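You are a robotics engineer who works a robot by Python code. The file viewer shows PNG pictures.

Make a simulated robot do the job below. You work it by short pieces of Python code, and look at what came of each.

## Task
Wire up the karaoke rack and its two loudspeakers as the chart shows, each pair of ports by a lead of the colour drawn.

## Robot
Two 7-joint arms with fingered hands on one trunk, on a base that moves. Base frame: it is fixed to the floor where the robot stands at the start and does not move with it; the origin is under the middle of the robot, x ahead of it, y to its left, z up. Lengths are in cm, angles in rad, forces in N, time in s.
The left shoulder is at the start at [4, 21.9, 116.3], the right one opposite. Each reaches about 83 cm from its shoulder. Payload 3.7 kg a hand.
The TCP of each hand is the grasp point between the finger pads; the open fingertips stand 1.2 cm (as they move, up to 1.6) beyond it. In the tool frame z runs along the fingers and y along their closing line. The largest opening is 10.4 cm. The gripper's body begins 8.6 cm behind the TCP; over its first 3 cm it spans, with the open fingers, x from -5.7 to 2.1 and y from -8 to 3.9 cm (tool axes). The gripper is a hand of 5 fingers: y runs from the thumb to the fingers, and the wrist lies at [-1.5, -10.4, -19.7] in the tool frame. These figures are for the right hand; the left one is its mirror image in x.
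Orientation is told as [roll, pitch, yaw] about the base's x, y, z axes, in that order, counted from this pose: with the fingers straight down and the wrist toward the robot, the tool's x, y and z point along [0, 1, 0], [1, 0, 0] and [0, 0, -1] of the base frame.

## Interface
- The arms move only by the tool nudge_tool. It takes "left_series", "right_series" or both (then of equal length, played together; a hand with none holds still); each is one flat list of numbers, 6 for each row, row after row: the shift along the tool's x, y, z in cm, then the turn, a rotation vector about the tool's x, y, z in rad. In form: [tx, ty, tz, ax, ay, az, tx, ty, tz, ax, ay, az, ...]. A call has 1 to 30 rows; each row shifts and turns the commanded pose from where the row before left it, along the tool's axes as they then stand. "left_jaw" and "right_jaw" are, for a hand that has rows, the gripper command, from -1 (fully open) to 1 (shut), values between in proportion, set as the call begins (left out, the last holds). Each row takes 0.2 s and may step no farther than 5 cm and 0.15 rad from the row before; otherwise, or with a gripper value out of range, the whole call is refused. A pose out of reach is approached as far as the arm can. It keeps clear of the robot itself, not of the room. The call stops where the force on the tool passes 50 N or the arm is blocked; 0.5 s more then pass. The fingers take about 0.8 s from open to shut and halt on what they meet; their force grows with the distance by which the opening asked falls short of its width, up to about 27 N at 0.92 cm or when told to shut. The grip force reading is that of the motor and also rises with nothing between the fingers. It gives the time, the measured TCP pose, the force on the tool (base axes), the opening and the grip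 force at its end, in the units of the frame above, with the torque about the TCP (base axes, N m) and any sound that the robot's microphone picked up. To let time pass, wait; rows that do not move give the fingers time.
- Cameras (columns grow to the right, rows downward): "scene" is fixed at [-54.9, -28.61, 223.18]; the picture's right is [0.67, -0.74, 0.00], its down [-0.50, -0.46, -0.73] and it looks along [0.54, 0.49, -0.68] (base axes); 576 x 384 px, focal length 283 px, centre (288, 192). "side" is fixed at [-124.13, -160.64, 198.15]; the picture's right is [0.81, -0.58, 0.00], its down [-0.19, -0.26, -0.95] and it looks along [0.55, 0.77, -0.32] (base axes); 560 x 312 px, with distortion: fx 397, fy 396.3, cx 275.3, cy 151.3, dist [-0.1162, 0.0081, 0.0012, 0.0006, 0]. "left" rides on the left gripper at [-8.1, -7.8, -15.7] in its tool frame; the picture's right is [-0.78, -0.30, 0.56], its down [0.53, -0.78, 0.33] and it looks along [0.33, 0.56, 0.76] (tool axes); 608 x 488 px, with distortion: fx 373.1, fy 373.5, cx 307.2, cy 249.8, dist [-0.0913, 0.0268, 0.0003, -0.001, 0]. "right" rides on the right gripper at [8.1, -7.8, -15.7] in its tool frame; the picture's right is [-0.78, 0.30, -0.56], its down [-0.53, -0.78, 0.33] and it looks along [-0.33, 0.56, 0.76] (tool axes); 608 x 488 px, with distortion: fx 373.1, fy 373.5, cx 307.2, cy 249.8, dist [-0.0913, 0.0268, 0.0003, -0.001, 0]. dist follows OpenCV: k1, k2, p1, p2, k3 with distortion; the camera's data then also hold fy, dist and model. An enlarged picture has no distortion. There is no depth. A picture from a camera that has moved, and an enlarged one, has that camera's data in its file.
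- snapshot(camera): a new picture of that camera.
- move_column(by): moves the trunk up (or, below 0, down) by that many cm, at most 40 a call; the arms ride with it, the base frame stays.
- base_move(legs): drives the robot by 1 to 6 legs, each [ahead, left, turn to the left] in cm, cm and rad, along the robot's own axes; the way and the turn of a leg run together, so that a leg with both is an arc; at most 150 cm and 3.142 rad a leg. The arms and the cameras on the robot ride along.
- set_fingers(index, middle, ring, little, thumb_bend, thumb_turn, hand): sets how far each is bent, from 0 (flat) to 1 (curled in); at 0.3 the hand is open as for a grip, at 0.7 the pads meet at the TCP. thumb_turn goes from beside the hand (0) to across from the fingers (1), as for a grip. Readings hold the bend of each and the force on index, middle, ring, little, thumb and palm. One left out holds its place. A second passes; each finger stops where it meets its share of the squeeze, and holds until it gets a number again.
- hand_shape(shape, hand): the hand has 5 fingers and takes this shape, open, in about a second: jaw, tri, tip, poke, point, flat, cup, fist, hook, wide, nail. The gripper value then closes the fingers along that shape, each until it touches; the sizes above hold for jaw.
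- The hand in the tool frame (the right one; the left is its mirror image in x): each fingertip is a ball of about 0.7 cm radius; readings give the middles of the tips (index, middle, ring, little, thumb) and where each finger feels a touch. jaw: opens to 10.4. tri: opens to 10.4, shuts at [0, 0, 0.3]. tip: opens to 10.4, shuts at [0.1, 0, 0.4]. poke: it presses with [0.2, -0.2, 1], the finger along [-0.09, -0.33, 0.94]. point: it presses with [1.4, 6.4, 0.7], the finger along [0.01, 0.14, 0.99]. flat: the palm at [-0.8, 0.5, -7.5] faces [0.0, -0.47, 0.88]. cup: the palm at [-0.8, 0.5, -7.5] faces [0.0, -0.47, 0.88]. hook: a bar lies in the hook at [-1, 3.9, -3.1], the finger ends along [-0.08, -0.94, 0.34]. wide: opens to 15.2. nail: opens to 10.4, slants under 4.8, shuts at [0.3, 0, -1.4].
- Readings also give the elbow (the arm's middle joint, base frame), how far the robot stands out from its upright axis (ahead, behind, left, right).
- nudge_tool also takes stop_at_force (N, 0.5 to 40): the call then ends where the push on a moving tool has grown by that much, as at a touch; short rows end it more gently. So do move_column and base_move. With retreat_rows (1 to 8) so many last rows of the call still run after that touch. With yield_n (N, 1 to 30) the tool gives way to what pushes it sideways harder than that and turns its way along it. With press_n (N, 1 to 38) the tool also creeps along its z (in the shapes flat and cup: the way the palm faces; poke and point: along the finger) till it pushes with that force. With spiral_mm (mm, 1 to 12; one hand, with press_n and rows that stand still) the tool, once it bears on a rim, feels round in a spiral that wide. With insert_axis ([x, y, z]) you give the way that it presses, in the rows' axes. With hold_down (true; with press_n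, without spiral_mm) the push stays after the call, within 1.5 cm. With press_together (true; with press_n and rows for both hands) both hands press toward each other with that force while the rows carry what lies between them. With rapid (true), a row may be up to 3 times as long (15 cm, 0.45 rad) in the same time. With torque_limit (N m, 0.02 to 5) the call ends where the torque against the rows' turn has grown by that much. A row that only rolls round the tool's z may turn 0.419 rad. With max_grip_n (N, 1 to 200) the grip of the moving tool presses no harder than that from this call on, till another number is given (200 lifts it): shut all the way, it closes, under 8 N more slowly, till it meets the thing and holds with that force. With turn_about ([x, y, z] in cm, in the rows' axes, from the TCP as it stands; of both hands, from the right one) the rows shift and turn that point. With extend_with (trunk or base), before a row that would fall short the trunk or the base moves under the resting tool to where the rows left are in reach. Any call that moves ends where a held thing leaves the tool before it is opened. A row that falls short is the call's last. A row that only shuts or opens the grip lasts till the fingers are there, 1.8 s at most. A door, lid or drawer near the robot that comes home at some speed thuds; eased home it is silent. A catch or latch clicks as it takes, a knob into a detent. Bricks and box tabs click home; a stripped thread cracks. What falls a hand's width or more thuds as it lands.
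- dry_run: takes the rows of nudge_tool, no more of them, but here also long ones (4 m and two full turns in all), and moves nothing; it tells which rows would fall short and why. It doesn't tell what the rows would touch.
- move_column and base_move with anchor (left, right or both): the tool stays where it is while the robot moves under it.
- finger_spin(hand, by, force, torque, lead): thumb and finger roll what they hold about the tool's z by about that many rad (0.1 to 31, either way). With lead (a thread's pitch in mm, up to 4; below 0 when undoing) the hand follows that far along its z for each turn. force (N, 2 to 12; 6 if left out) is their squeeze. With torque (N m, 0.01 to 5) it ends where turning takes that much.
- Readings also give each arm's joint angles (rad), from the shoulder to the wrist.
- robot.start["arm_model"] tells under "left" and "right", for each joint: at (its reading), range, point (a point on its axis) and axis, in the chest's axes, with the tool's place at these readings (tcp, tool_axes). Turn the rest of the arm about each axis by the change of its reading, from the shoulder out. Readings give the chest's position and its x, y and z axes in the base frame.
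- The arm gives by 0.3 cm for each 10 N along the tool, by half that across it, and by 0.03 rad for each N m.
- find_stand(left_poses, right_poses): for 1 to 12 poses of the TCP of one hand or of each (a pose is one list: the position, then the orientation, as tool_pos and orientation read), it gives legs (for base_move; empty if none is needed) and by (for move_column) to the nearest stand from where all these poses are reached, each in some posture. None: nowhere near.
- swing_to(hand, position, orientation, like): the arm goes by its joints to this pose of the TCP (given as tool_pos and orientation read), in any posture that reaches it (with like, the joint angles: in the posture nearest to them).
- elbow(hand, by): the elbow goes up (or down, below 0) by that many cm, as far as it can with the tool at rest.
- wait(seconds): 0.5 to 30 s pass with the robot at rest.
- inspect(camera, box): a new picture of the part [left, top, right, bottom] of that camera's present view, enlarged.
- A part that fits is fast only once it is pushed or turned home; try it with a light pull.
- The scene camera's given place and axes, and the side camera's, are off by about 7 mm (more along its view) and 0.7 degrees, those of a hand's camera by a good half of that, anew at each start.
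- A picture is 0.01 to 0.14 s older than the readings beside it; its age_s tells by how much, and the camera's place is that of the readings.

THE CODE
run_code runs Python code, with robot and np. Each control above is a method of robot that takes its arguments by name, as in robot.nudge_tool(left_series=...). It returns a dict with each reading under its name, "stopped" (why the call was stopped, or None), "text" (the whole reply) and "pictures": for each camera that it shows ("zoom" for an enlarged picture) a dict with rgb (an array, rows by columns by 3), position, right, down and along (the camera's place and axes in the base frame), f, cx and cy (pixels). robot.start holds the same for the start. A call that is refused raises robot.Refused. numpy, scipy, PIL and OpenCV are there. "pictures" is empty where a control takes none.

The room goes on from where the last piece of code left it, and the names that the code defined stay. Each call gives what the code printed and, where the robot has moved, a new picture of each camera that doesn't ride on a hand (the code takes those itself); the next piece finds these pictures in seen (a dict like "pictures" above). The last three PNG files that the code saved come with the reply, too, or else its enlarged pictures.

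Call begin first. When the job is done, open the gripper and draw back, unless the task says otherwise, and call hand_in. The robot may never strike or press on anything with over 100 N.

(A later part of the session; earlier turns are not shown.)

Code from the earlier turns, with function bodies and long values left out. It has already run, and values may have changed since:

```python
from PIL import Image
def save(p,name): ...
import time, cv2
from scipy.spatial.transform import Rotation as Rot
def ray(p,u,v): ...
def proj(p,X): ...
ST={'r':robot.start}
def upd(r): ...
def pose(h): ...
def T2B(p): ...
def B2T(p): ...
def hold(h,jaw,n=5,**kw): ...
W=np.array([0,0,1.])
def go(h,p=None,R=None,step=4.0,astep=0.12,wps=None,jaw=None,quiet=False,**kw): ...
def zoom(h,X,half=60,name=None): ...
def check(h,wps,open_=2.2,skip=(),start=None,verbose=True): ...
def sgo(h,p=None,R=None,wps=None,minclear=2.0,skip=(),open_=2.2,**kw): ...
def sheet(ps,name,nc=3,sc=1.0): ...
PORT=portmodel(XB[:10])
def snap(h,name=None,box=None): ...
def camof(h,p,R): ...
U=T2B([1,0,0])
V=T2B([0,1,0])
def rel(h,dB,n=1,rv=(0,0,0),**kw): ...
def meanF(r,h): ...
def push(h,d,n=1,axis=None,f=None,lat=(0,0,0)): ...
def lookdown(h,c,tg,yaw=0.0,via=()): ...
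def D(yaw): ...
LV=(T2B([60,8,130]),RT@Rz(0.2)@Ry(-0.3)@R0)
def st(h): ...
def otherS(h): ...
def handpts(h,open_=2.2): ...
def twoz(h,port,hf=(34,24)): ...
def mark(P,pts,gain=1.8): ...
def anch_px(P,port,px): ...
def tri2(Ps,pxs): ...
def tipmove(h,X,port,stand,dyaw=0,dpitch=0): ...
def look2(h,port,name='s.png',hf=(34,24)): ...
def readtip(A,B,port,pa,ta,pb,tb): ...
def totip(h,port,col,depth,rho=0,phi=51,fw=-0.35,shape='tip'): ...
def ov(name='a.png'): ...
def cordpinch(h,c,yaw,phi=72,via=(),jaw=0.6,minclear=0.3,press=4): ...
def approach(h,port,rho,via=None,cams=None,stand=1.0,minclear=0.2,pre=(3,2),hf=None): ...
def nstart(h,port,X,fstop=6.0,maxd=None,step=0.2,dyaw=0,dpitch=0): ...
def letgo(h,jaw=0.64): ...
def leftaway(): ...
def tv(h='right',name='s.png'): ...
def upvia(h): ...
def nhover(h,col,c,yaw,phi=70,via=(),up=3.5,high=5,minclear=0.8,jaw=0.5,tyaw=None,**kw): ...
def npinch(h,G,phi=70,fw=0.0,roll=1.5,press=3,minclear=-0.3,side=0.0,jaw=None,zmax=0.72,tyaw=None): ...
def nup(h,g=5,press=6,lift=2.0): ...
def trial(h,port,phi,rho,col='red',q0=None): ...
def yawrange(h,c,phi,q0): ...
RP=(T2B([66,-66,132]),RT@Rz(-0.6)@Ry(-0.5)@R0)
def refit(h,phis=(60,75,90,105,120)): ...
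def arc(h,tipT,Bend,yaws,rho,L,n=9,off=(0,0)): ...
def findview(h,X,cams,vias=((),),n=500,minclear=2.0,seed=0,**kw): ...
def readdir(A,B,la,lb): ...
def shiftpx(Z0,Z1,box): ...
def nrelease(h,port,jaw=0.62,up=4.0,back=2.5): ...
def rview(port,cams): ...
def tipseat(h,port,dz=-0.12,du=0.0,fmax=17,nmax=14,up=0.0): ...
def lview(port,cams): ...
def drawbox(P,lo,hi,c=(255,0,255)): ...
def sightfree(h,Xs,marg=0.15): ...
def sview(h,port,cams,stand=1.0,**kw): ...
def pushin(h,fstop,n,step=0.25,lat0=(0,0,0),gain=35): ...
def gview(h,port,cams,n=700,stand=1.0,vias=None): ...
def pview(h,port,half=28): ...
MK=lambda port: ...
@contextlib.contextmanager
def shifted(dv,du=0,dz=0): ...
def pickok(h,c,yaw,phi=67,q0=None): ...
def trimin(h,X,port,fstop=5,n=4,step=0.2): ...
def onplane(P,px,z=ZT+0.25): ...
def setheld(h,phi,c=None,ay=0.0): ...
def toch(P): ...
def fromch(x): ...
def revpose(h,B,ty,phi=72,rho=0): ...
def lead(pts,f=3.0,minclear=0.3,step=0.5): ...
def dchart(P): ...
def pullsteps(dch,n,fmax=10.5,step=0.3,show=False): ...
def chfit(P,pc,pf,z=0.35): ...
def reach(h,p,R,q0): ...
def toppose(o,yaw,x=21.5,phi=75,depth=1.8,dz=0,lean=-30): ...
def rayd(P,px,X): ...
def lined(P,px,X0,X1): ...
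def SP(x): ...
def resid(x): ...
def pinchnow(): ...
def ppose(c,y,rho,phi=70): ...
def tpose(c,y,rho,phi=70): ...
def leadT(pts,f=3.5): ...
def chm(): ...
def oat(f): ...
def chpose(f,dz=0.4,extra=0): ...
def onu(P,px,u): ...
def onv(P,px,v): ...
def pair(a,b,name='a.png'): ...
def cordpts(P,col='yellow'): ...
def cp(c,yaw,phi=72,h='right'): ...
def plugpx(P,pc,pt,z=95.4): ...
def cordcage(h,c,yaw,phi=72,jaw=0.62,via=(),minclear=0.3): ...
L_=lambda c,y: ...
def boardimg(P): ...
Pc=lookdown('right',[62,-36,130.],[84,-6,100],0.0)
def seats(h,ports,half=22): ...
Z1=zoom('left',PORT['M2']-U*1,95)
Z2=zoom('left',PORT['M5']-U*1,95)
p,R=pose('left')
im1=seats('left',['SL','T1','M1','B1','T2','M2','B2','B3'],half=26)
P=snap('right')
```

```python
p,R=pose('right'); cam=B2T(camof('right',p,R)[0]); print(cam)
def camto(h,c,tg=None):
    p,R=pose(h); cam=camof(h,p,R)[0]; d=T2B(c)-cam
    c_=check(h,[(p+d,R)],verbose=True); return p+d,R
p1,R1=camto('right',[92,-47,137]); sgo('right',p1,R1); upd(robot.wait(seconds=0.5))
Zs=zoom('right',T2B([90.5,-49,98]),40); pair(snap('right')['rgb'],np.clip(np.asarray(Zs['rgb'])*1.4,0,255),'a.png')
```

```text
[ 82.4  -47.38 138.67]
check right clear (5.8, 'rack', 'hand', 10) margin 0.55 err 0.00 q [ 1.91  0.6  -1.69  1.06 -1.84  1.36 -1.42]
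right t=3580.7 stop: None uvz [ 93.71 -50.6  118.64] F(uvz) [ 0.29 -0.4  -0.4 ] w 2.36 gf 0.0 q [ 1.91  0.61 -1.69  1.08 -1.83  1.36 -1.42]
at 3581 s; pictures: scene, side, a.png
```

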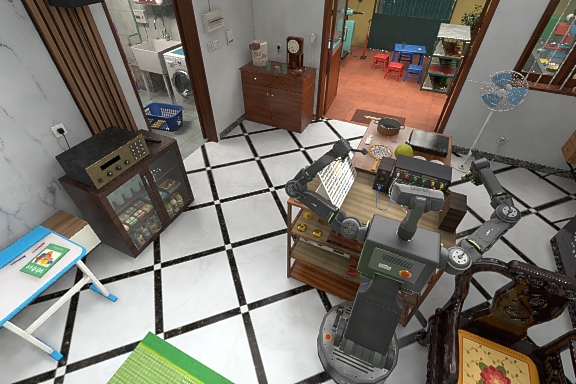

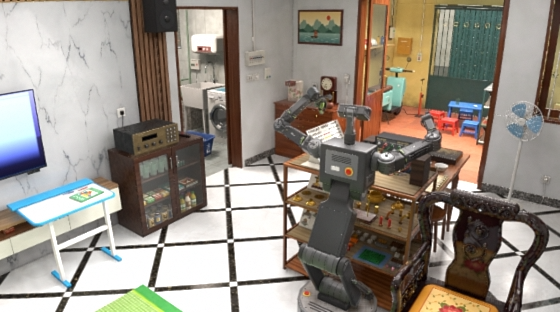

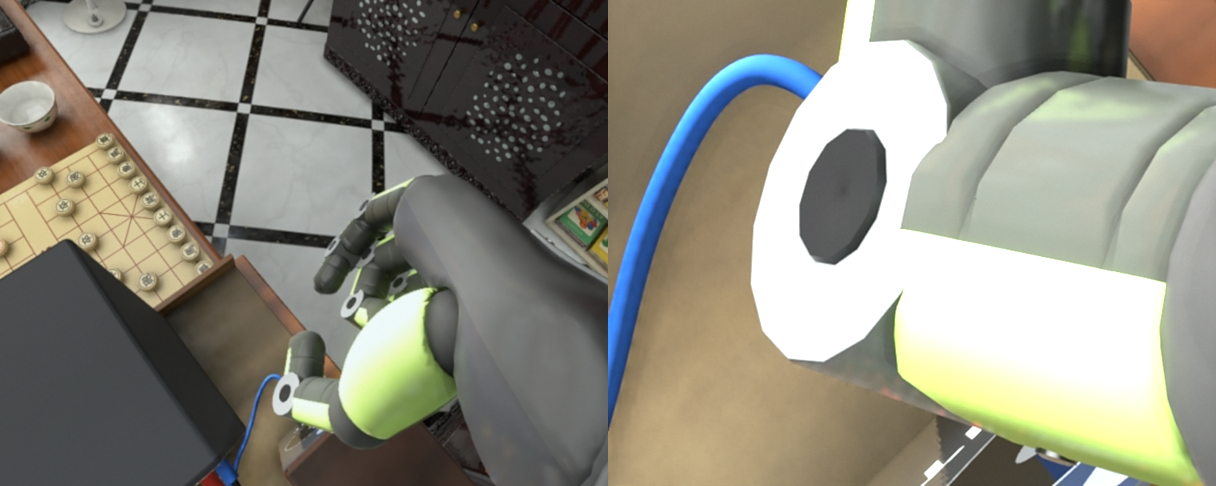

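```python
def aimpx(h,camT,X,px,minclear=2.5):
    P=snap(h); p,R=pose(h); o,d=ray(P,*px); c=T2B(camT); t=(X-c)/np.linalg.norm(X-c)
    ax=np.cross(d,t); dR=Rot.from_rotvec(ax/np.linalg.norm(ax)*np.arccos(np.clip(d@t,-1,1))).as_matrix()
    p1=c+dR@(p-o); sgo(h,p1,dR@R,minclear=minclear); upd(robot.wait(seconds=0.5)); return snap(h)
Xs=T2B([90,-49,98])
P=aimpx('right',[92,-50,139],Xs,(190,250))
Zs=zoom('right',Xs,36); pair(P['rgb'],np.clip(np.asarray(Zs['rgb'])*1.4,0,255),'a.png')
```

```text
right t=3583.1 stop: None uvz [ 84.94 -52.   121.7 ] F(uvz) [-0.29  0.09 -0.2 ] w 2.36 gf 0.0 q [ 1.99  0.52 -1.65  0.76 -1.57  1.84 -1.71]
at 3584 s; pictures: scene, side, a.png
```

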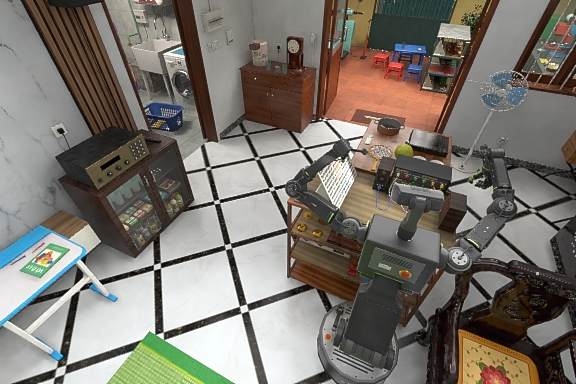

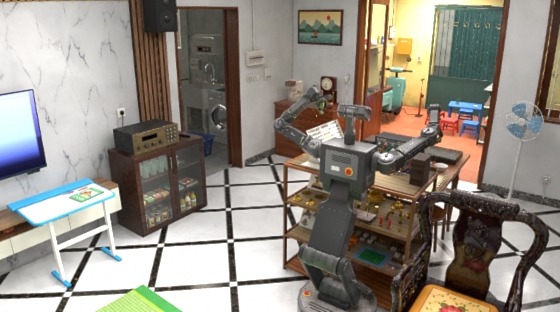

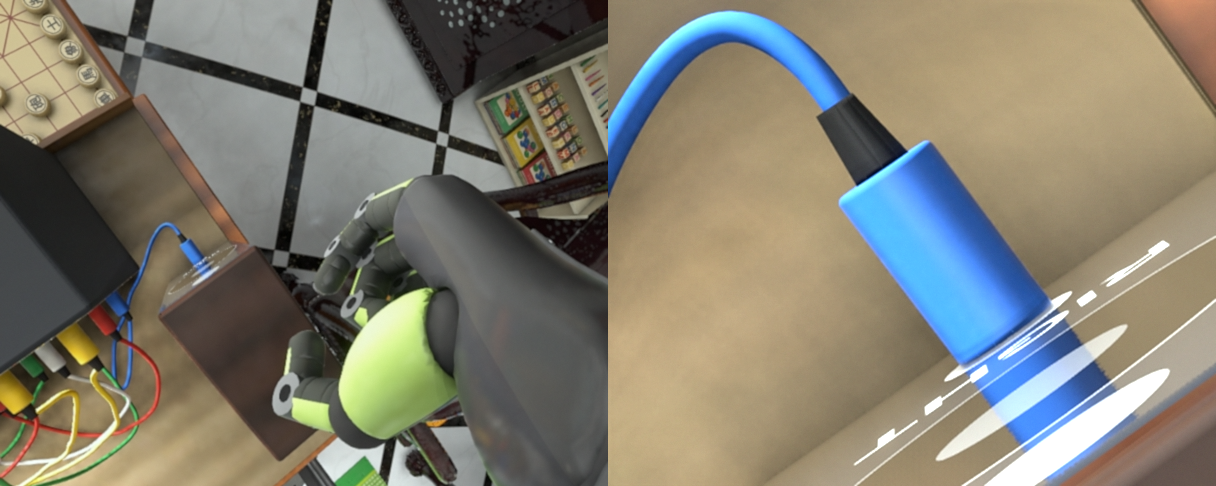

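```python
P=aimpx('right',[89.6,-40.5,137.5],PORT['M4'],(150,250))
def seats2(h,ports,half=16):
    out=[]
    for k in ports:
        Z=zoom(h,PORT[k]-U*0.3,half); im=np.clip(np.asarray(Z['rgb']).astype(float)*1.4,0,255).astype(np.uint8)
        a=np.array(proj(Z,PORT[k])); b=np.array(proj(Z,PORT[k]-U*0.1)); d=b-a; ang=np.degrees(np.arctan2(d[1],d[0]))
        M=cv2.getRotationMatrix2D((304,243),ang-90,1); im=cv2.warpAffine(im,M,(608,486))[60:400,100:505]; im=np.ascontiguousarray(im)
        cv2.putText(im,'%s 1mm=%.0fpx'%(k,np.linalg.norm(d)),(5,22),0,0.6,(0,255,255),2); out.append(im)
    while len(out)%3: out.append(np.zeros_like(out[0]))
    return np.vstack([np.hstack(out[i:i+3]) for i in range(0,len(out),3)])
Image.fromarray(seats2('right',['M3','M4','M6','M5','T2','B3','B2','B4','B5'])).save('a.png'); save(P,'b.png')
```

```text
right t=3585.0 stop: None uvz [ 83.37 -38.82 119.92] F(uvz) [-0.54  0.27  0.2 ] w 2.36 gf 0.0 q [ 1.92  0.53 -1.55  1.08 -1.4   1.72 -1.32]
at 3586 s; pictures: scene, side, a.png, b.png
```

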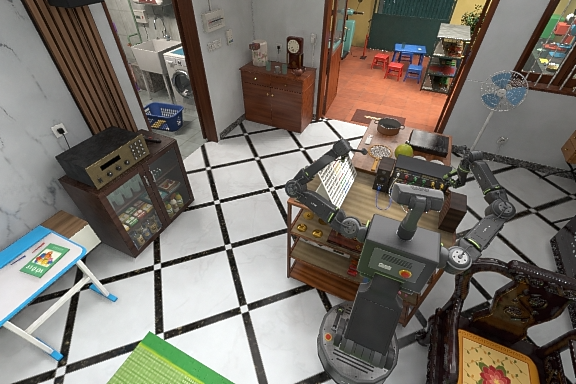

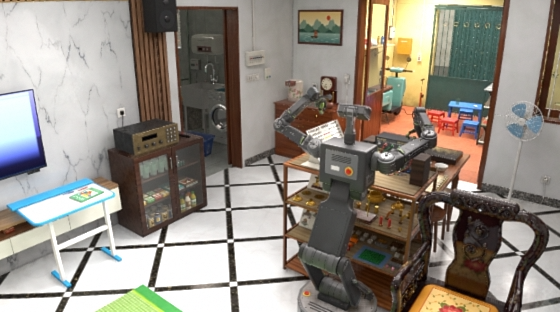

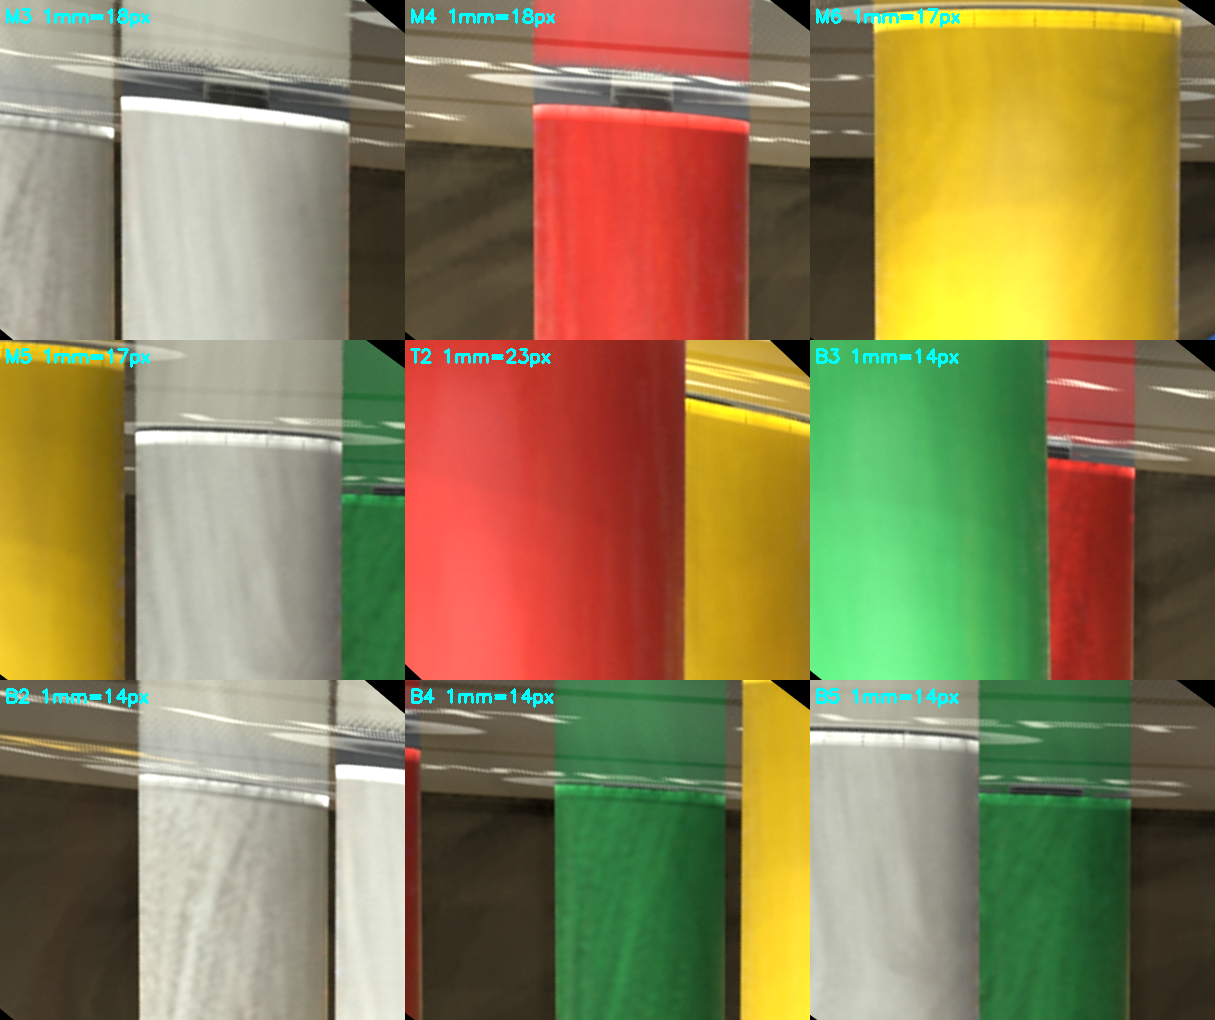

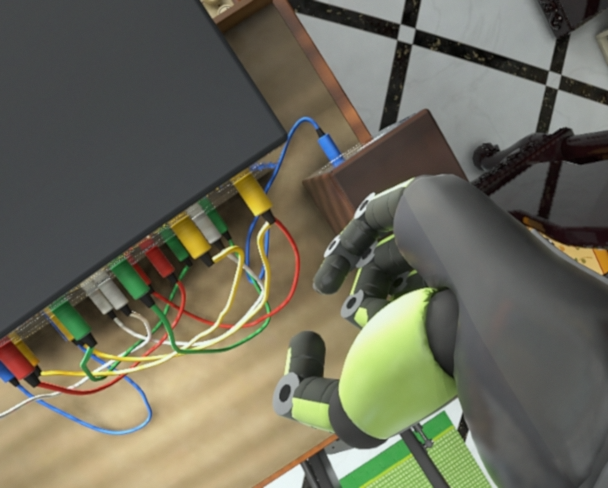

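```python
P=aimpx('right',[89.6,-31,137.5],PORT['M4'],(150,250))
Image.fromarray(seats2('right',['M6','B6','B3','B1','T1','M1','T3','T4','T2'])).save('a.png')
```

```text
right t=3586.6 stop: None uvz [ 83.24 -34.09 120.09] F(uvz) [-0.89  0.17  0.1 ] w 2.36 gf 0.0 q [ 1.98  0.28 -1.65  0.98 -1.51  1.83 -1.25]
at 3587 s; pictures: scene, side, a.png
```

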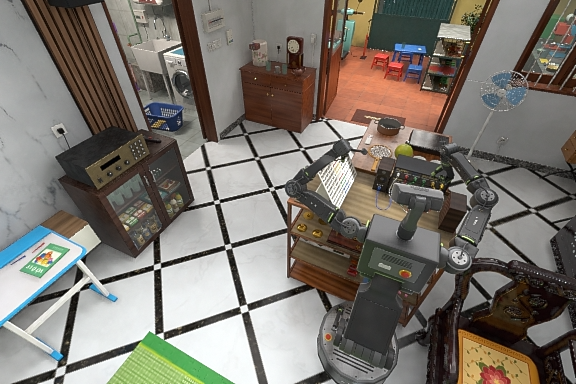

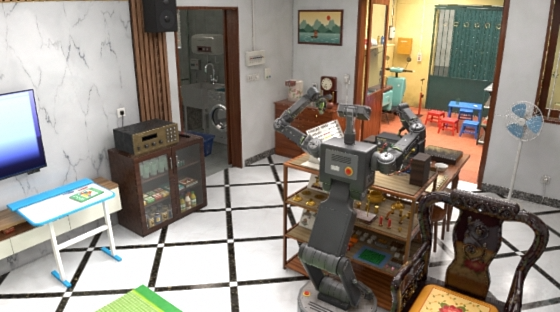

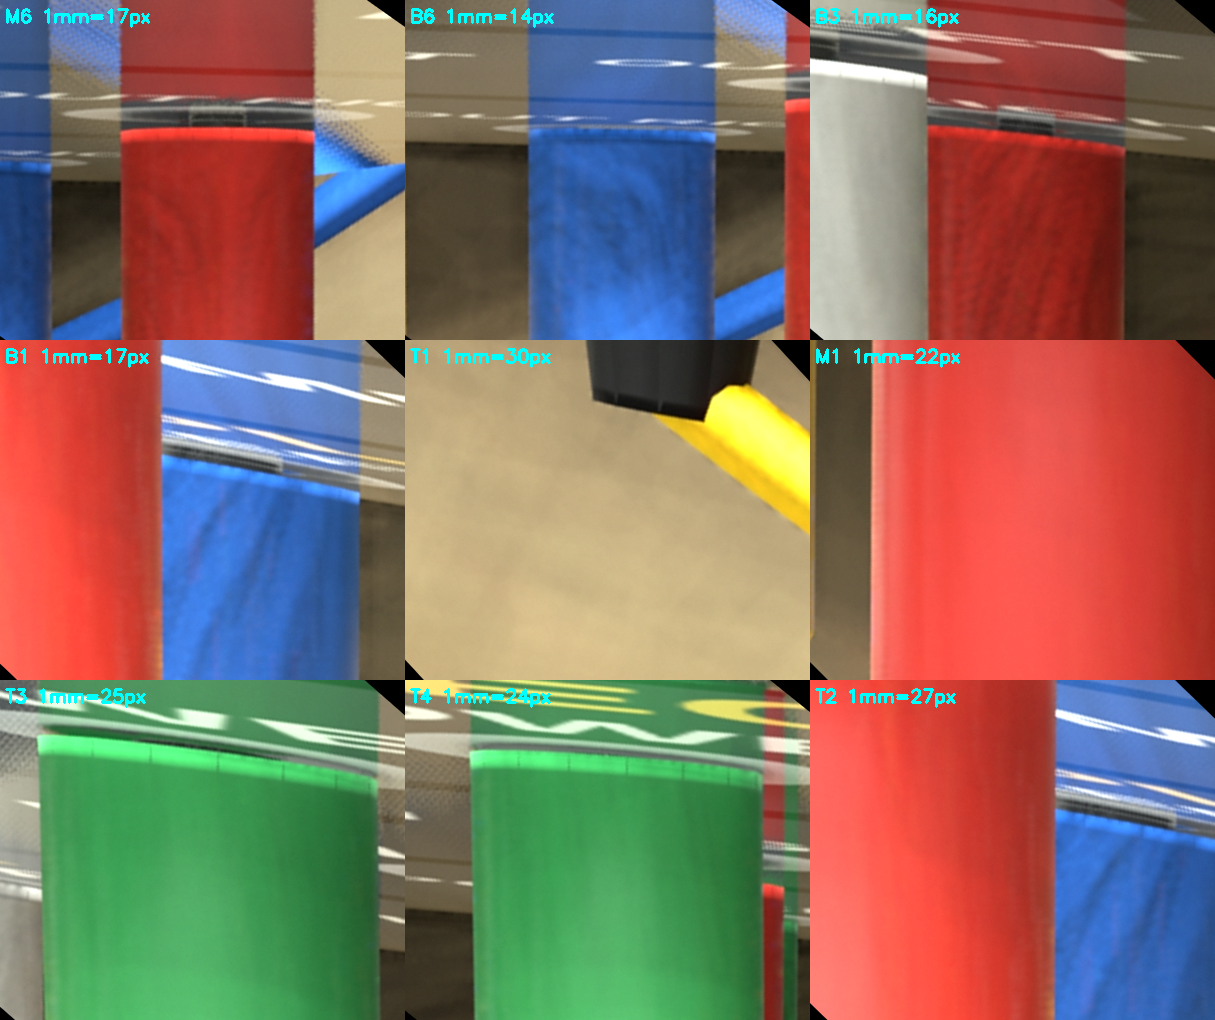

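```python
def pokepose(h,tipB,alpha,beta,roll):
    s=1 if h=='right' else -1
    ft=np.array([-0.09*s,-0.33,0.94]); ft/=np.linalg.norm(ft); tp=np.array([0.2*s,-0.2,1.0])-0.7*ft
    f=D(beta)*np.cos(np.radians(alpha))-W*np.sin(np.radians(alpha))
    xt=np.array([s,0,0.]); xt=xt-ft*(xt@ft); xt/=np.linalg.norm(xt)
    up=W-f*(W@f); up/=np.linalg.norm(up); up=Rot.from_rotvec(f*np.radians(roll)).apply(up)
    R=np.stack([f,up,np.cross(f,up)],1)@np.stack([ft,xt,np.cross(ft,xt)],1).T
    return tipB-R@tp,R
res=[]
for h,q0 in (('right',np.array([2.,0.4,-1.9,1.3,-1.5,1.6,-0.5])),('left',np.array([1.8,0.3,-1.6,1.2,-1.7,1.5,-0.3]))):
    s=1 if h=='right' else -1
    box=np.array([[x*s,y,z] for x in (-5.8,2.3) for y in (-5.5,4.1) for z in (-12.9,-4.5)])
    for port in ('M3','M4','M6'):
        out=[]
        for alpha in (20,30,40):
            for beta in (-15,0,15):
                for roll in range(-120,121,30):
                    p,R=pokepose(h,PORT[port]-U*4.2,alpha,beta,roll); T=np.array([B2T(x) for x in box@R.T+p])
                    if T[:,2].min()<102.5 or T[:,0].max()>87: continue
                    m=reach(h,p,R,q0)
                    if m>0.15: out.append((round(T[:,2].min(),1),alpha,beta,roll,m,round(T[:,0].max(),1),round(T[:,1].min(),1),round(T[:,1].max(),1)))
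        out.sort(key=lambda o:-(o[0]-0.15*o[1]-0.05*abs(o[2])+2*min(o[4],0.4)))
        print(h,port); [print('   ',[float(x) for x in o]) for o in out[:5]]
```

```text
right M3
    [104.8, 20.0, 15.0, 90.0, 0.57, 87.0, -29.1, -18.8]
    [103.2, 40.0, 15.0, 30.0, 0.17, 86.5, -28.8, -15.8]
right M4
    [104.8, 20.0, 15.0, 90.0, 0.63, 87.0, -34.1, -23.8]
    [103.2, 40.0, 15.0, 30.0, 0.26, 86.5, -33.8, -20.8]
right M6
    [104.8, 20.0, 15.0, 90.0, 0.62, 87.0, -44.1, -33.8]
    [103.2, 40.0, 15.0, 30.0, 0.32, 86.5, -43.7, -30.8]
left M3
    [104.8, 20.0, -15.0, -90.0, 0.4, 87.0, -31.1, -20.9]
left M4
    [104.8, 20.0, -15.0, -90.0, 0.23, 87.0, -36.1, -25.9]
left M6
at 3587 s; pictures: none, as the robot has not moved
```

```python
p,R=pose('right'); sgo('right',p-U*14+W*3,R)
Xk=PORT['M4']-U*4.2
pk,Rk=pokepose('right',Xk,27,10,75)
fk_=D(10)*np.cos(np.radians(27))-W*np.sin(np.radians(27))
c=check('right',[(pk-fk_*16+W*2,Rk),(pk-fk_*6,Rk)],open_=1.3)
sgo('right',pk-fk_*16+W*2,Rk,open_=1.3,step=2,astep=0.08)
r=upd(robot.hand_shape(shape='poke',hand='right')); print(r['right_fingertips'])
tp=np.array(r['right_fingertips'])@Rk.T+pk; print([B2T(x).round(1) for x in tp],B2T(Xk))
ok=findview('left',PORT['M4']-U*5,[[82,-4,124],[80,-2,122],[84,-6,128]],vias=((),[(T2B([68,2,128]),None)]),n=800)
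pair(snap('right')['rgb'],snap('left')['rgb'])
```

```text
right t=3588.4 stop: None uvz [ 69.34 -34.27 123.08] F(uvz) [1.07 0.4  0.1 ] w 2.36 gf 0.0 q [ 2.27  0.52 -1.78  1.62 -1.19  1.8  -0.87]
check right clear (5.3, 'pT4', 'hand', 10) margin 0.27 err 0.00 q [ 1.91  0.22 -1.89  1.38 -1.46  1.55  0.89]
right t=3593.3 stop: None uvz [ 72.51 -31.98 114.48] F(uvz) [-0.63 -0.01  0.6 ] w 2.36 gf 0.0 q [ 2.27  0.3  -2.02  1.74 -1.19  1.48  1.03]
[[0.19, 0.71, 0.42], [-0.86, -0.32, -4.16], [-2.47, -0.82, -4.93], [-3.79, -0.98, -5.46], [1.0, 0.1, -3.85]]
[array([ 86.5, -30.1, 104.5]), array([ 83.6, -28.6, 108.1]), array([ 83.1, -26.9, 108.5]), array([ 82.5, -25.6, 108.6]), array([ 84. , -30.5, 108.1])] [ 86.88 -29.99 105.02]
  candidates 122
  cam [ 80.4   -4.78 131.85] tcp [ 77.23  -9.92 113.84]
at 3598 s; pictures: scene, side, a.png
```

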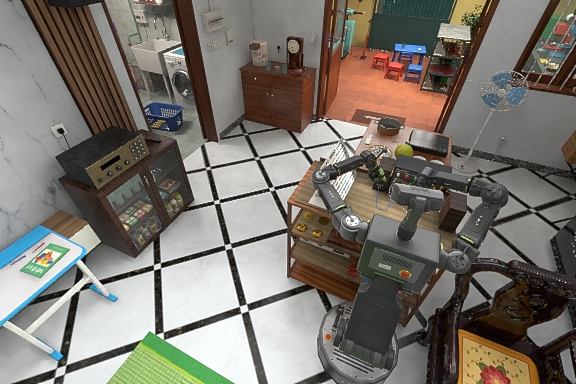

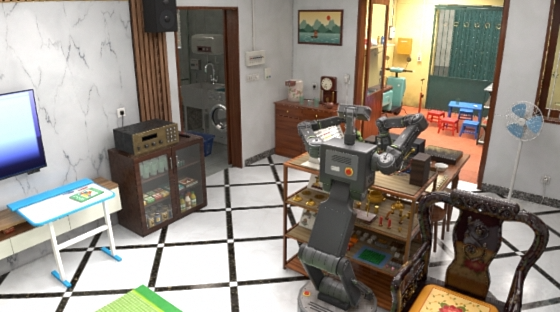

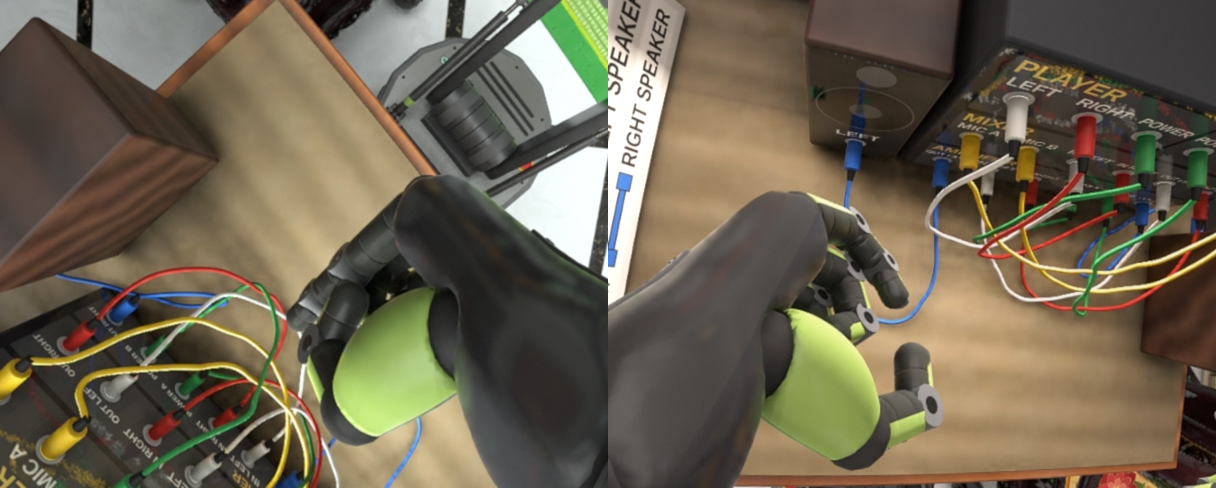

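```python
P=aimpx('left',[81,-7,131],PORT['M4']-U*4,(440,250))
tipT=np.array(ST['r']['right_fingertips'][0])
def tipat(X): return X-Rk@tipT,Rk
def tipnow(): p,R=pose('right'); return p+R@np.array(ST['r']['right_fingertips'][0])
Xk=PORT['M4']-U*(3.6+0.7+0.15)+W*0.05
r=go('right',wps=[tipat(Xk-U*7+W*4.5),tipat(Xk-U*1.0+W*0.3)],step=0.6,stop_at_force=3); upd(robot.wait(seconds=0.5)); st('right')
A=zoom('right',PORT['M4']-U*3.6,55); B=zoom('left',PORT['M4']-U*3.6,45)
mk=[(PORT['M4']-U*3.6,(0,255,255)),(tipnow(),(255,0,255))]; sheet([mark(A,mk,1.4),mark(B,mk,1.4)],'s.png',nc=2); save(snap('left'),'a.png')
```

```text
left t=3599.0 stop: None uvz [ 79.35 -14.34 113.84] F(uvz) [-0.01 -0.73 -0.4 ] w 1.9 gf 0.1 q [ 1.66  0.8  -1.48  1.61 -1.36  1.   -1.59]
right t=3606.4 stop: None uvz [ 85.38 -29.87 105.54] F(uvz) [ 0.08 -0.76 -0.9 ] w 0.0 gf 0.0 q [ 1.93  0.1  -2.08  1.16 -1.33  1.41  0.75]
   0.0 0.0 [0.18, 0.11, 0.3] [0.62, -0.32, -4.14] F [-0.3 -0.  -0. ] gf 0.1 w 0.0 [0.71, 0.93, 0.95, 0.96, 1.0, 1.0]
at 3607 s; pictures: scene, side, s.png, a.png
```

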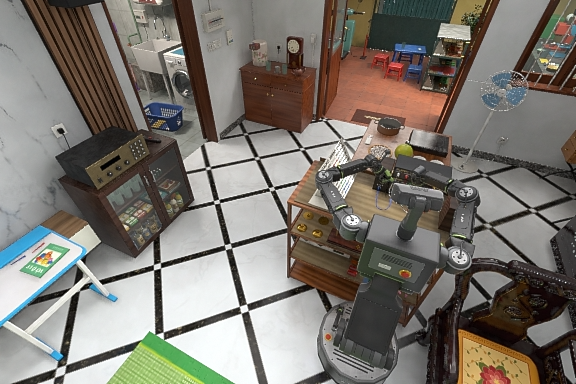

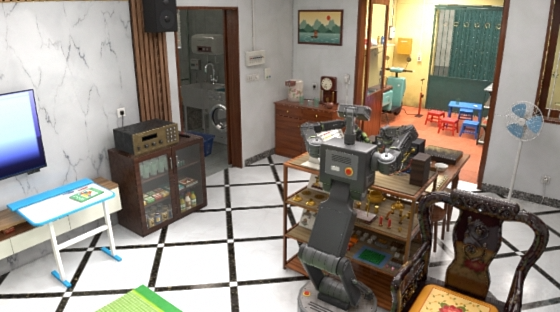

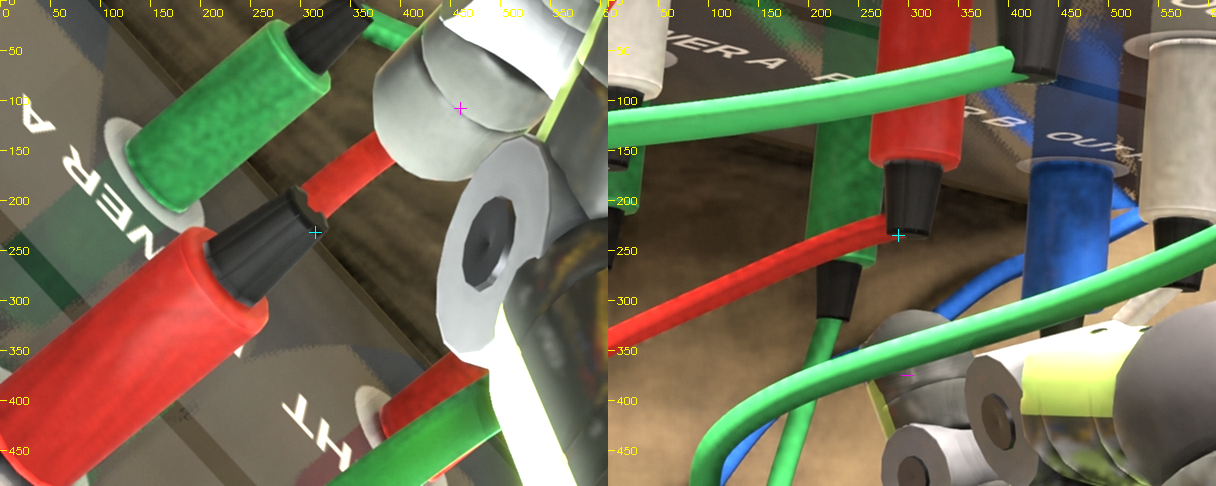

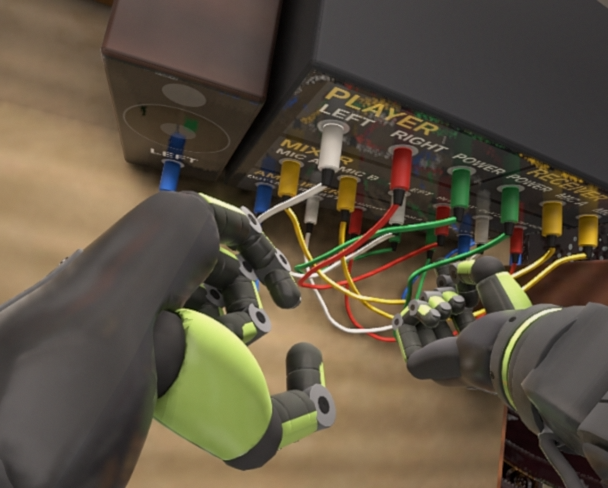

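```python
Xb,r1=tri2([A,B],[(312,209),(301,234)]); Xt,r2=tri2([A,B],[(441,112),(313,368)])
print(B2T(Xb),r1,B2T(Xt),r2,B2T(tipnow()))
e=Xb-Xt; gap=e@U-0.7; lat=e-U*(e@U); print(gap,B2T(lat))
def presshome(gap,lat,fmax=11.5,nmax=9):
    r=push('right',max(gap-0.25,0.05),n=2,lat=lat,f=3)
    for k in range(nmax):
        r=push('right',0.15)
        if -meanF(r,'right')@U>fmax: break
    st('right'); return r
r=presshome(gap,lat)
A=zoom('right',PORT['M4']-U*2.2,70); B=zoom('left',PORT['M4']-U*2.2,45); sheet([mark(A,[],1.4),mark(B,[],1.4)],'s.png',nc=2)
```

```text
[ 87.45 -30.17 105.  ] [0.088, 0.088] [ 85.66 -30.2  105.43] [0.015, 0.015] [ 85.54 -30.09 105.31]
1.0918579304218456 [ 0.    0.04 -0.44]
  push 0.84  uvz [ 86.31 -29.81 105.23] F [-0.2  0.1 -0.1] T [ 0.03 -0.03 -0.01] fing 0.1 0.0  
  push 0.15  uvz [ 86.5  -29.76 105.2 ] F [-0.3  0.  -0. ] T [0.01 0.02 0.02] fing 0.0 0.0  
  push 0.15  uvz [ 86.45 -29.84 105.33] F [-1.9 -0.2 -0.2] T [-0.03  0.02 -0.01] fing 1.0 0.1  
  push 0.15  uvz [ 86.7  -29.73 105.18] F [-2.1 -0.3  0.2] T [ 0.03 -0.01 -0.01] fing 1.4 0.0  
  push 0.15  uvz [ 86.62 -29.91 105.35] F [-4.7  0.   0.4] T [0.01 0.03 0.03] fing 3.3 0.1  
  push 0.15  uvz [ 86.91 -29.98 105.23] F [-6.   0.4  0.6] T [-0.02 -0.03 -0.05] fing 4.1 0.0  
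  push 0.15  uvz [ 86.85 -29.82 105.36] F [-7.8  0.2 -0.3] T [-0.    0.02 -0.03] fing 5.3 0.0  
  push 0.15  uvz [ 86.8  -29.8  105.18] F [-12.5  -0.3  -1.8] T [-0.03  0.02 -0.04] fing 10.6 0.1  
   10.6 0.1 [0.33, -0.13, 0.3] [0.62, -0.32, -4.14] F [-12.5  -0.3  -1.8] gf 0.1 w 0.0 [0.72, 0.93, 0.95, 0.96, 1.0, 1.0]
at 3618 s; pictures: scene, side, s.png
```

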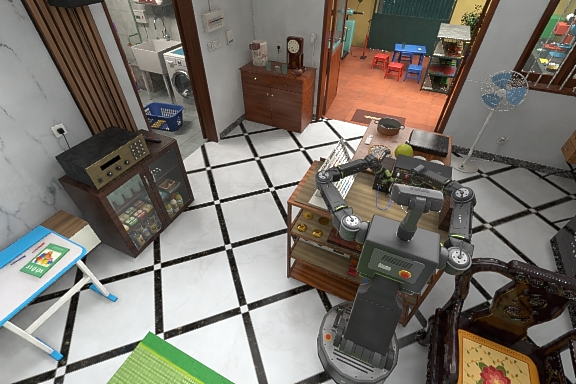

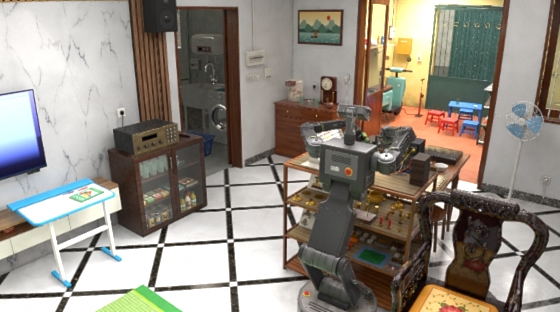

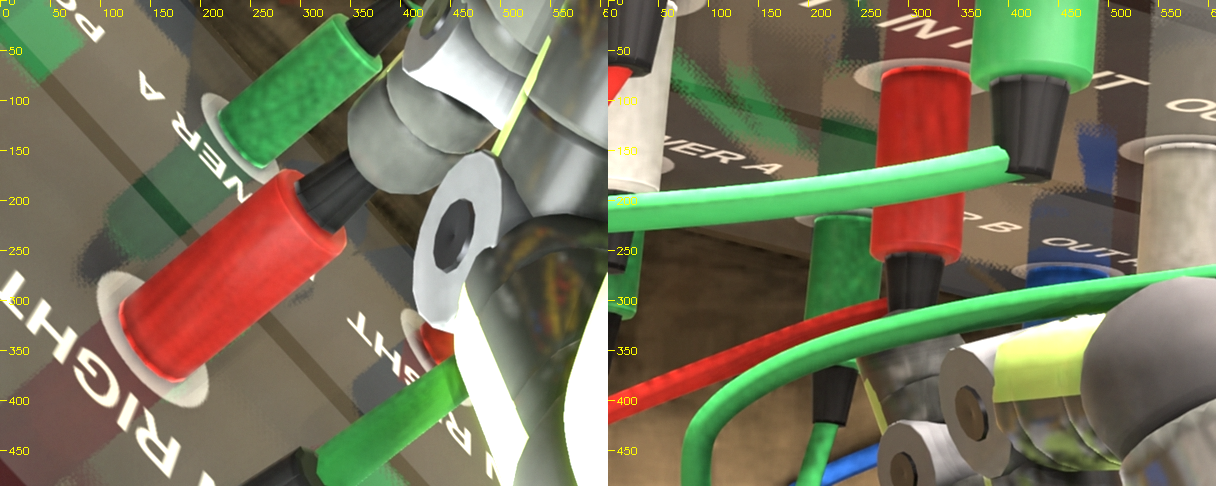

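```python
tipT=np.array([0.18,0.11,0.3])
r=rel('right',-U*1.5,3)
r=go('right',wps=[tipat(Xk-U*7+W*4.5),tipat(Xk-U*10+W*6.5)],step=0.7,stop_at_force=3)
p,R=pose('left'); sgo('left',p+V*7+W*1,R)
Xk=PORT['M3']-U*(3.6+0.7+0.15)+np.array(T2B([0,-0.1,-0.05]))
r=go('right',wps=[tipat(Xk-U*10+W*6.5),tipat(Xk-U*7+W*4.5),tipat(Xk-U*0.9+W*0.15)],step=0.6,stop_at_force=3); upd(robot.wait(seconds=0.5)); st('right')
A=zoom('right',PORT['M3']-U*3.6,55); B=zoom('left',PORT['M3']-U*3.6,45)
mk=[(PORT['M3']-U*3.6,(0,255,255)),(tipnow(),(255,0,255))]; sheet([mark(A,mk,1.4),mark(B,mk,1.4)],'s.png',nc=2); save(snap('left'),'a.png')
```

```text
right t=3624.1 stop: None uvz [ 76.49 -29.78 111.7 ] F(uvz) [-1.24  0.07 -1.  ] w 0.0 gf 0.0 q [ 2.13  0.23 -2.    1.58 -1.27  1.48  0.99]
left t=3625.6 stop: None uvz [ 79.32  -7.32 114.75] F(uvz) [-0.38 -0.2  -0.9 ] w 1.9 gf 0.0 q [ 1.64  0.92 -1.42  1.55 -1.26  1.1  -1.77]
right t=3632.4 stop: None uvz [ 85.46 -24.85 105.49] F(uvz) [-0.49 -0.58  0.7 ] w 0.0 gf 0.1 q [ 1.85 -0.03 -1.98  1.02 -1.4   1.49  0.76]
   0.0 0.0 [0.2, 0.1, 0.34] [0.54, -0.34, -4.18] F [-0.2  0.1 -0.6] gf 0.0 w 0.0 [0.71, 0.93, 0.95, 0.96, 1.0, 1.0]
at 3633 s; pictures: scene, side, s.png, a.png
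```

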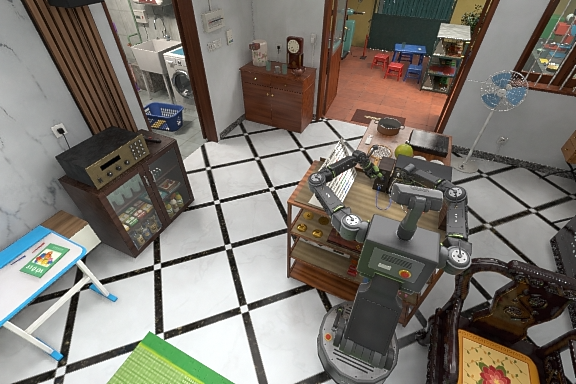

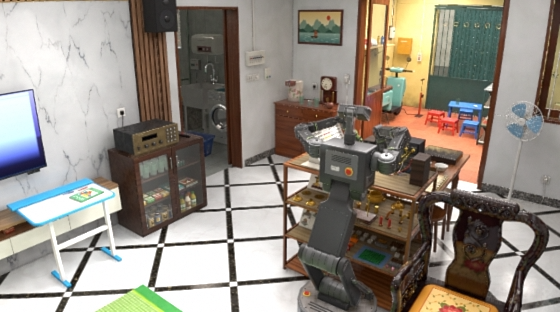

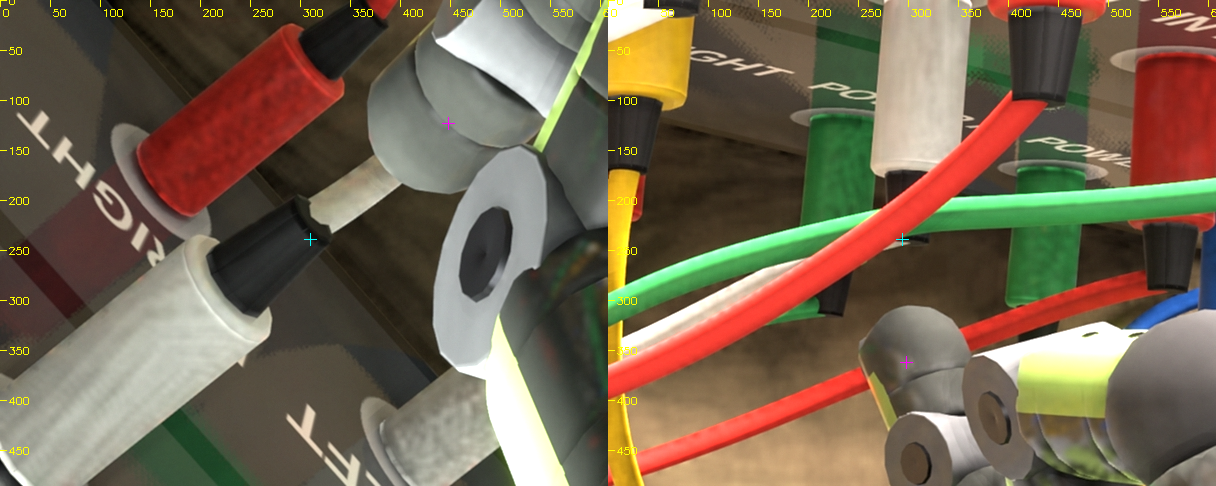

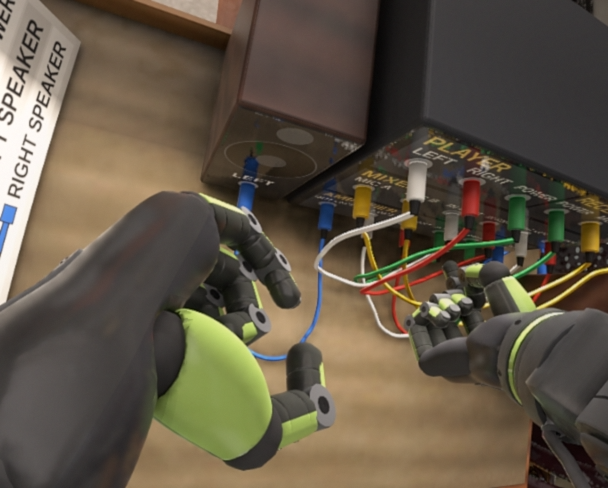

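```python
Xb,r1=tri2([A,B],[(313,219),(300,240)]); Xt,r2=tri2([A,B],[(438,124),(306,363)])
e=Xb-Xt; gap=e@U-0.7; lat=e-U*(e@U); print(gap,B2T(lat),r1,r2)
r=presshome(gap,lat)
A=zoom('right',PORT['M3']-U*2.2,70); B=zoom('left',PORT['M3']-U*2.2,45); sheet([mark(A,[],1.4),mark(B,[],1.4)],'s.png',nc=2)
```

```text
1.013497392887207 [ 0.    0.03 -0.31] [0.072, 0.072] [0.033, 0.033]
  push 0.76  uvz [ 86.29 -24.84 104.92] F [ 0.5  0.7 -0. ] T [0.   0.01 0.  ] fing 0.1 0.1  
  push 0.15  uvz [ 86.47 -24.85 104.94] F [-0.  -0.2  0.3] T [0.   0.01 0.02] fing 0.1 0.0  
  push 0.15  uvz [ 86.55 -24.84 104.98] F [-0.8  0.1  0.1] T [0.02 0.02 0.01] fing 0.3 0.1  
  push 0.15  uvz [ 86.71 -24.9  105.03] F [-3.1  0.4 -0.1] T [-0.02  0.01  0.03] fing 1.6 0.0  
  push 0.15  uvz [ 86.73 -24.8  105.1 ] F [-5.5 -0.1 -0.5] T [0.03 0.04 0.01] fing 3.8 0.0  
  push 0.15  uvz [ 86.81 -24.8  105.1 ] F [-6.7  0.3  0.4] T [ 0.03 -0.03 -0.03] fing 4.3 0.0  
  push 0.15  uvz [ 86.92 -24.84 105.02] F [-7.9  0.2  0.7] T [-0.01  0.04 -0.04] fing 5.7 0.0  
  push 0.15  uvz [ 86.99 -24.77 105.13] F [-8.8  0.3  1.4] T [-0.05  0.06 -0.06] fing 5.7 0.0  
  push 0.15  uvz [ 87.05 -24.66 105.16] F [-11.4  -0.3   0.8] T [-0.03  0.05 -0.03] fing 8.4 0.1  
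  push 0.15  uvz [ 86.94 -24.8  105.21] F [-15.2  -0.9   1.2] T [-0.    0.02 -0.05] fing 11.9 0.1  
   11.9 0.1 [0.18, 0.19, 0.26] [0.54, -0.34, -4.18] F [-15.2  -0.9   1.2] gf 0.0 w 0.0 [0.7, 0.93, 0.95, 0.96, 1.0, 1.0]
at 3645 s; pictures: scene, side, s.png
```

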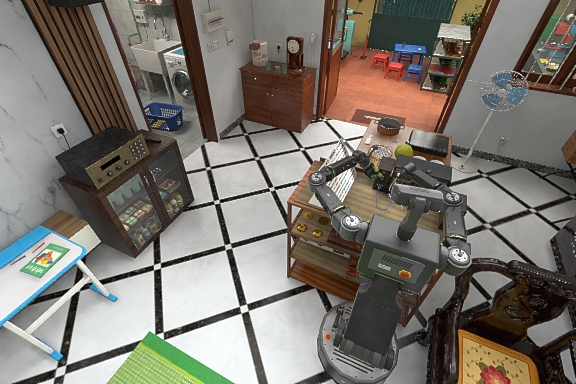

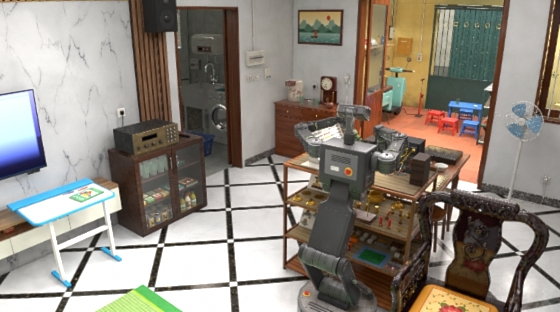

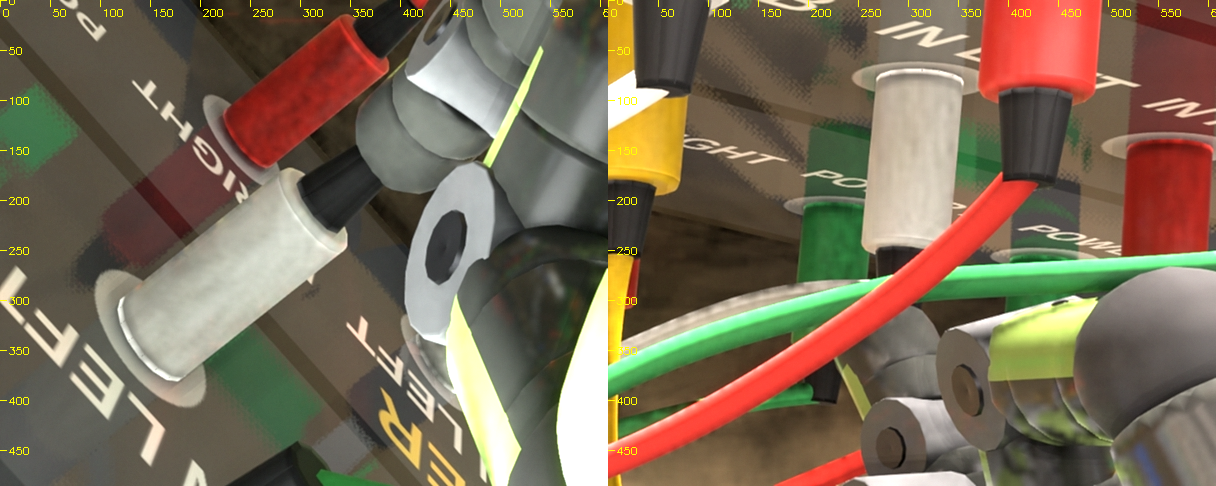

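```python
r=rel('right',-U*1.6,3)
r=go('right',wps=[tipat(Xk-U*7+W*4.5),tipat(Xk-U*15+W*10)],step=0.7,stop_at_force=3)
upd(robot.hand_shape(shape='nail',hand='right')); hold('right',0.55,n=4,max_grip_n=200)
sgo('right',wps=[(T2B([68,-38,124]),Rk),(T2B([68,-50,128]),RP[1])],step=3)
p,R=pose('left'); sgo('left',p+W*8-U*8,R)
Pl2=lookdown('left',[60,-12,130.],[86,-14,102],0.1)
Z=zoom('left',T2B([86,-26,105]),200)
Image.fromarray(np.clip(np.asarray(Z['rgb'])*1.15,0,255).astype(np.uint8)).resize((1216,974),Image.BICUBIC).save('a.png'); save(Pl2,'b.png')
```

```text
right t=3654.2 stop: None uvz [ 71.49 -25.03 115.13] F(uvz) [ 0.29 -0.09  0.  ] w 0.0 gf 0.1 q [ 2.    0.17 -1.65  1.61 -1.37  1.77  1.18]
right t=3663.5 stop: None uvz [ 67.73 -50.11 128.  ] F(uvz) [-0.36  0.53 -0.6 ] w 2.36 gf 0.1 q [ 2.72  0.84 -2.11  2.28 -1.9   1.73 -1.37]
left t=3664.7 stop: None uvz [ 71.34  -7.32 122.93] F(uvz) [ 0.13 -0.25  0.4 ] w 1.9 gf 0.0 q [ 1.82  1.06 -1.38  1.8  -1.2   1.23 -1.57]
at 3668 s; pictures: scene, side, a.png, b.png
```

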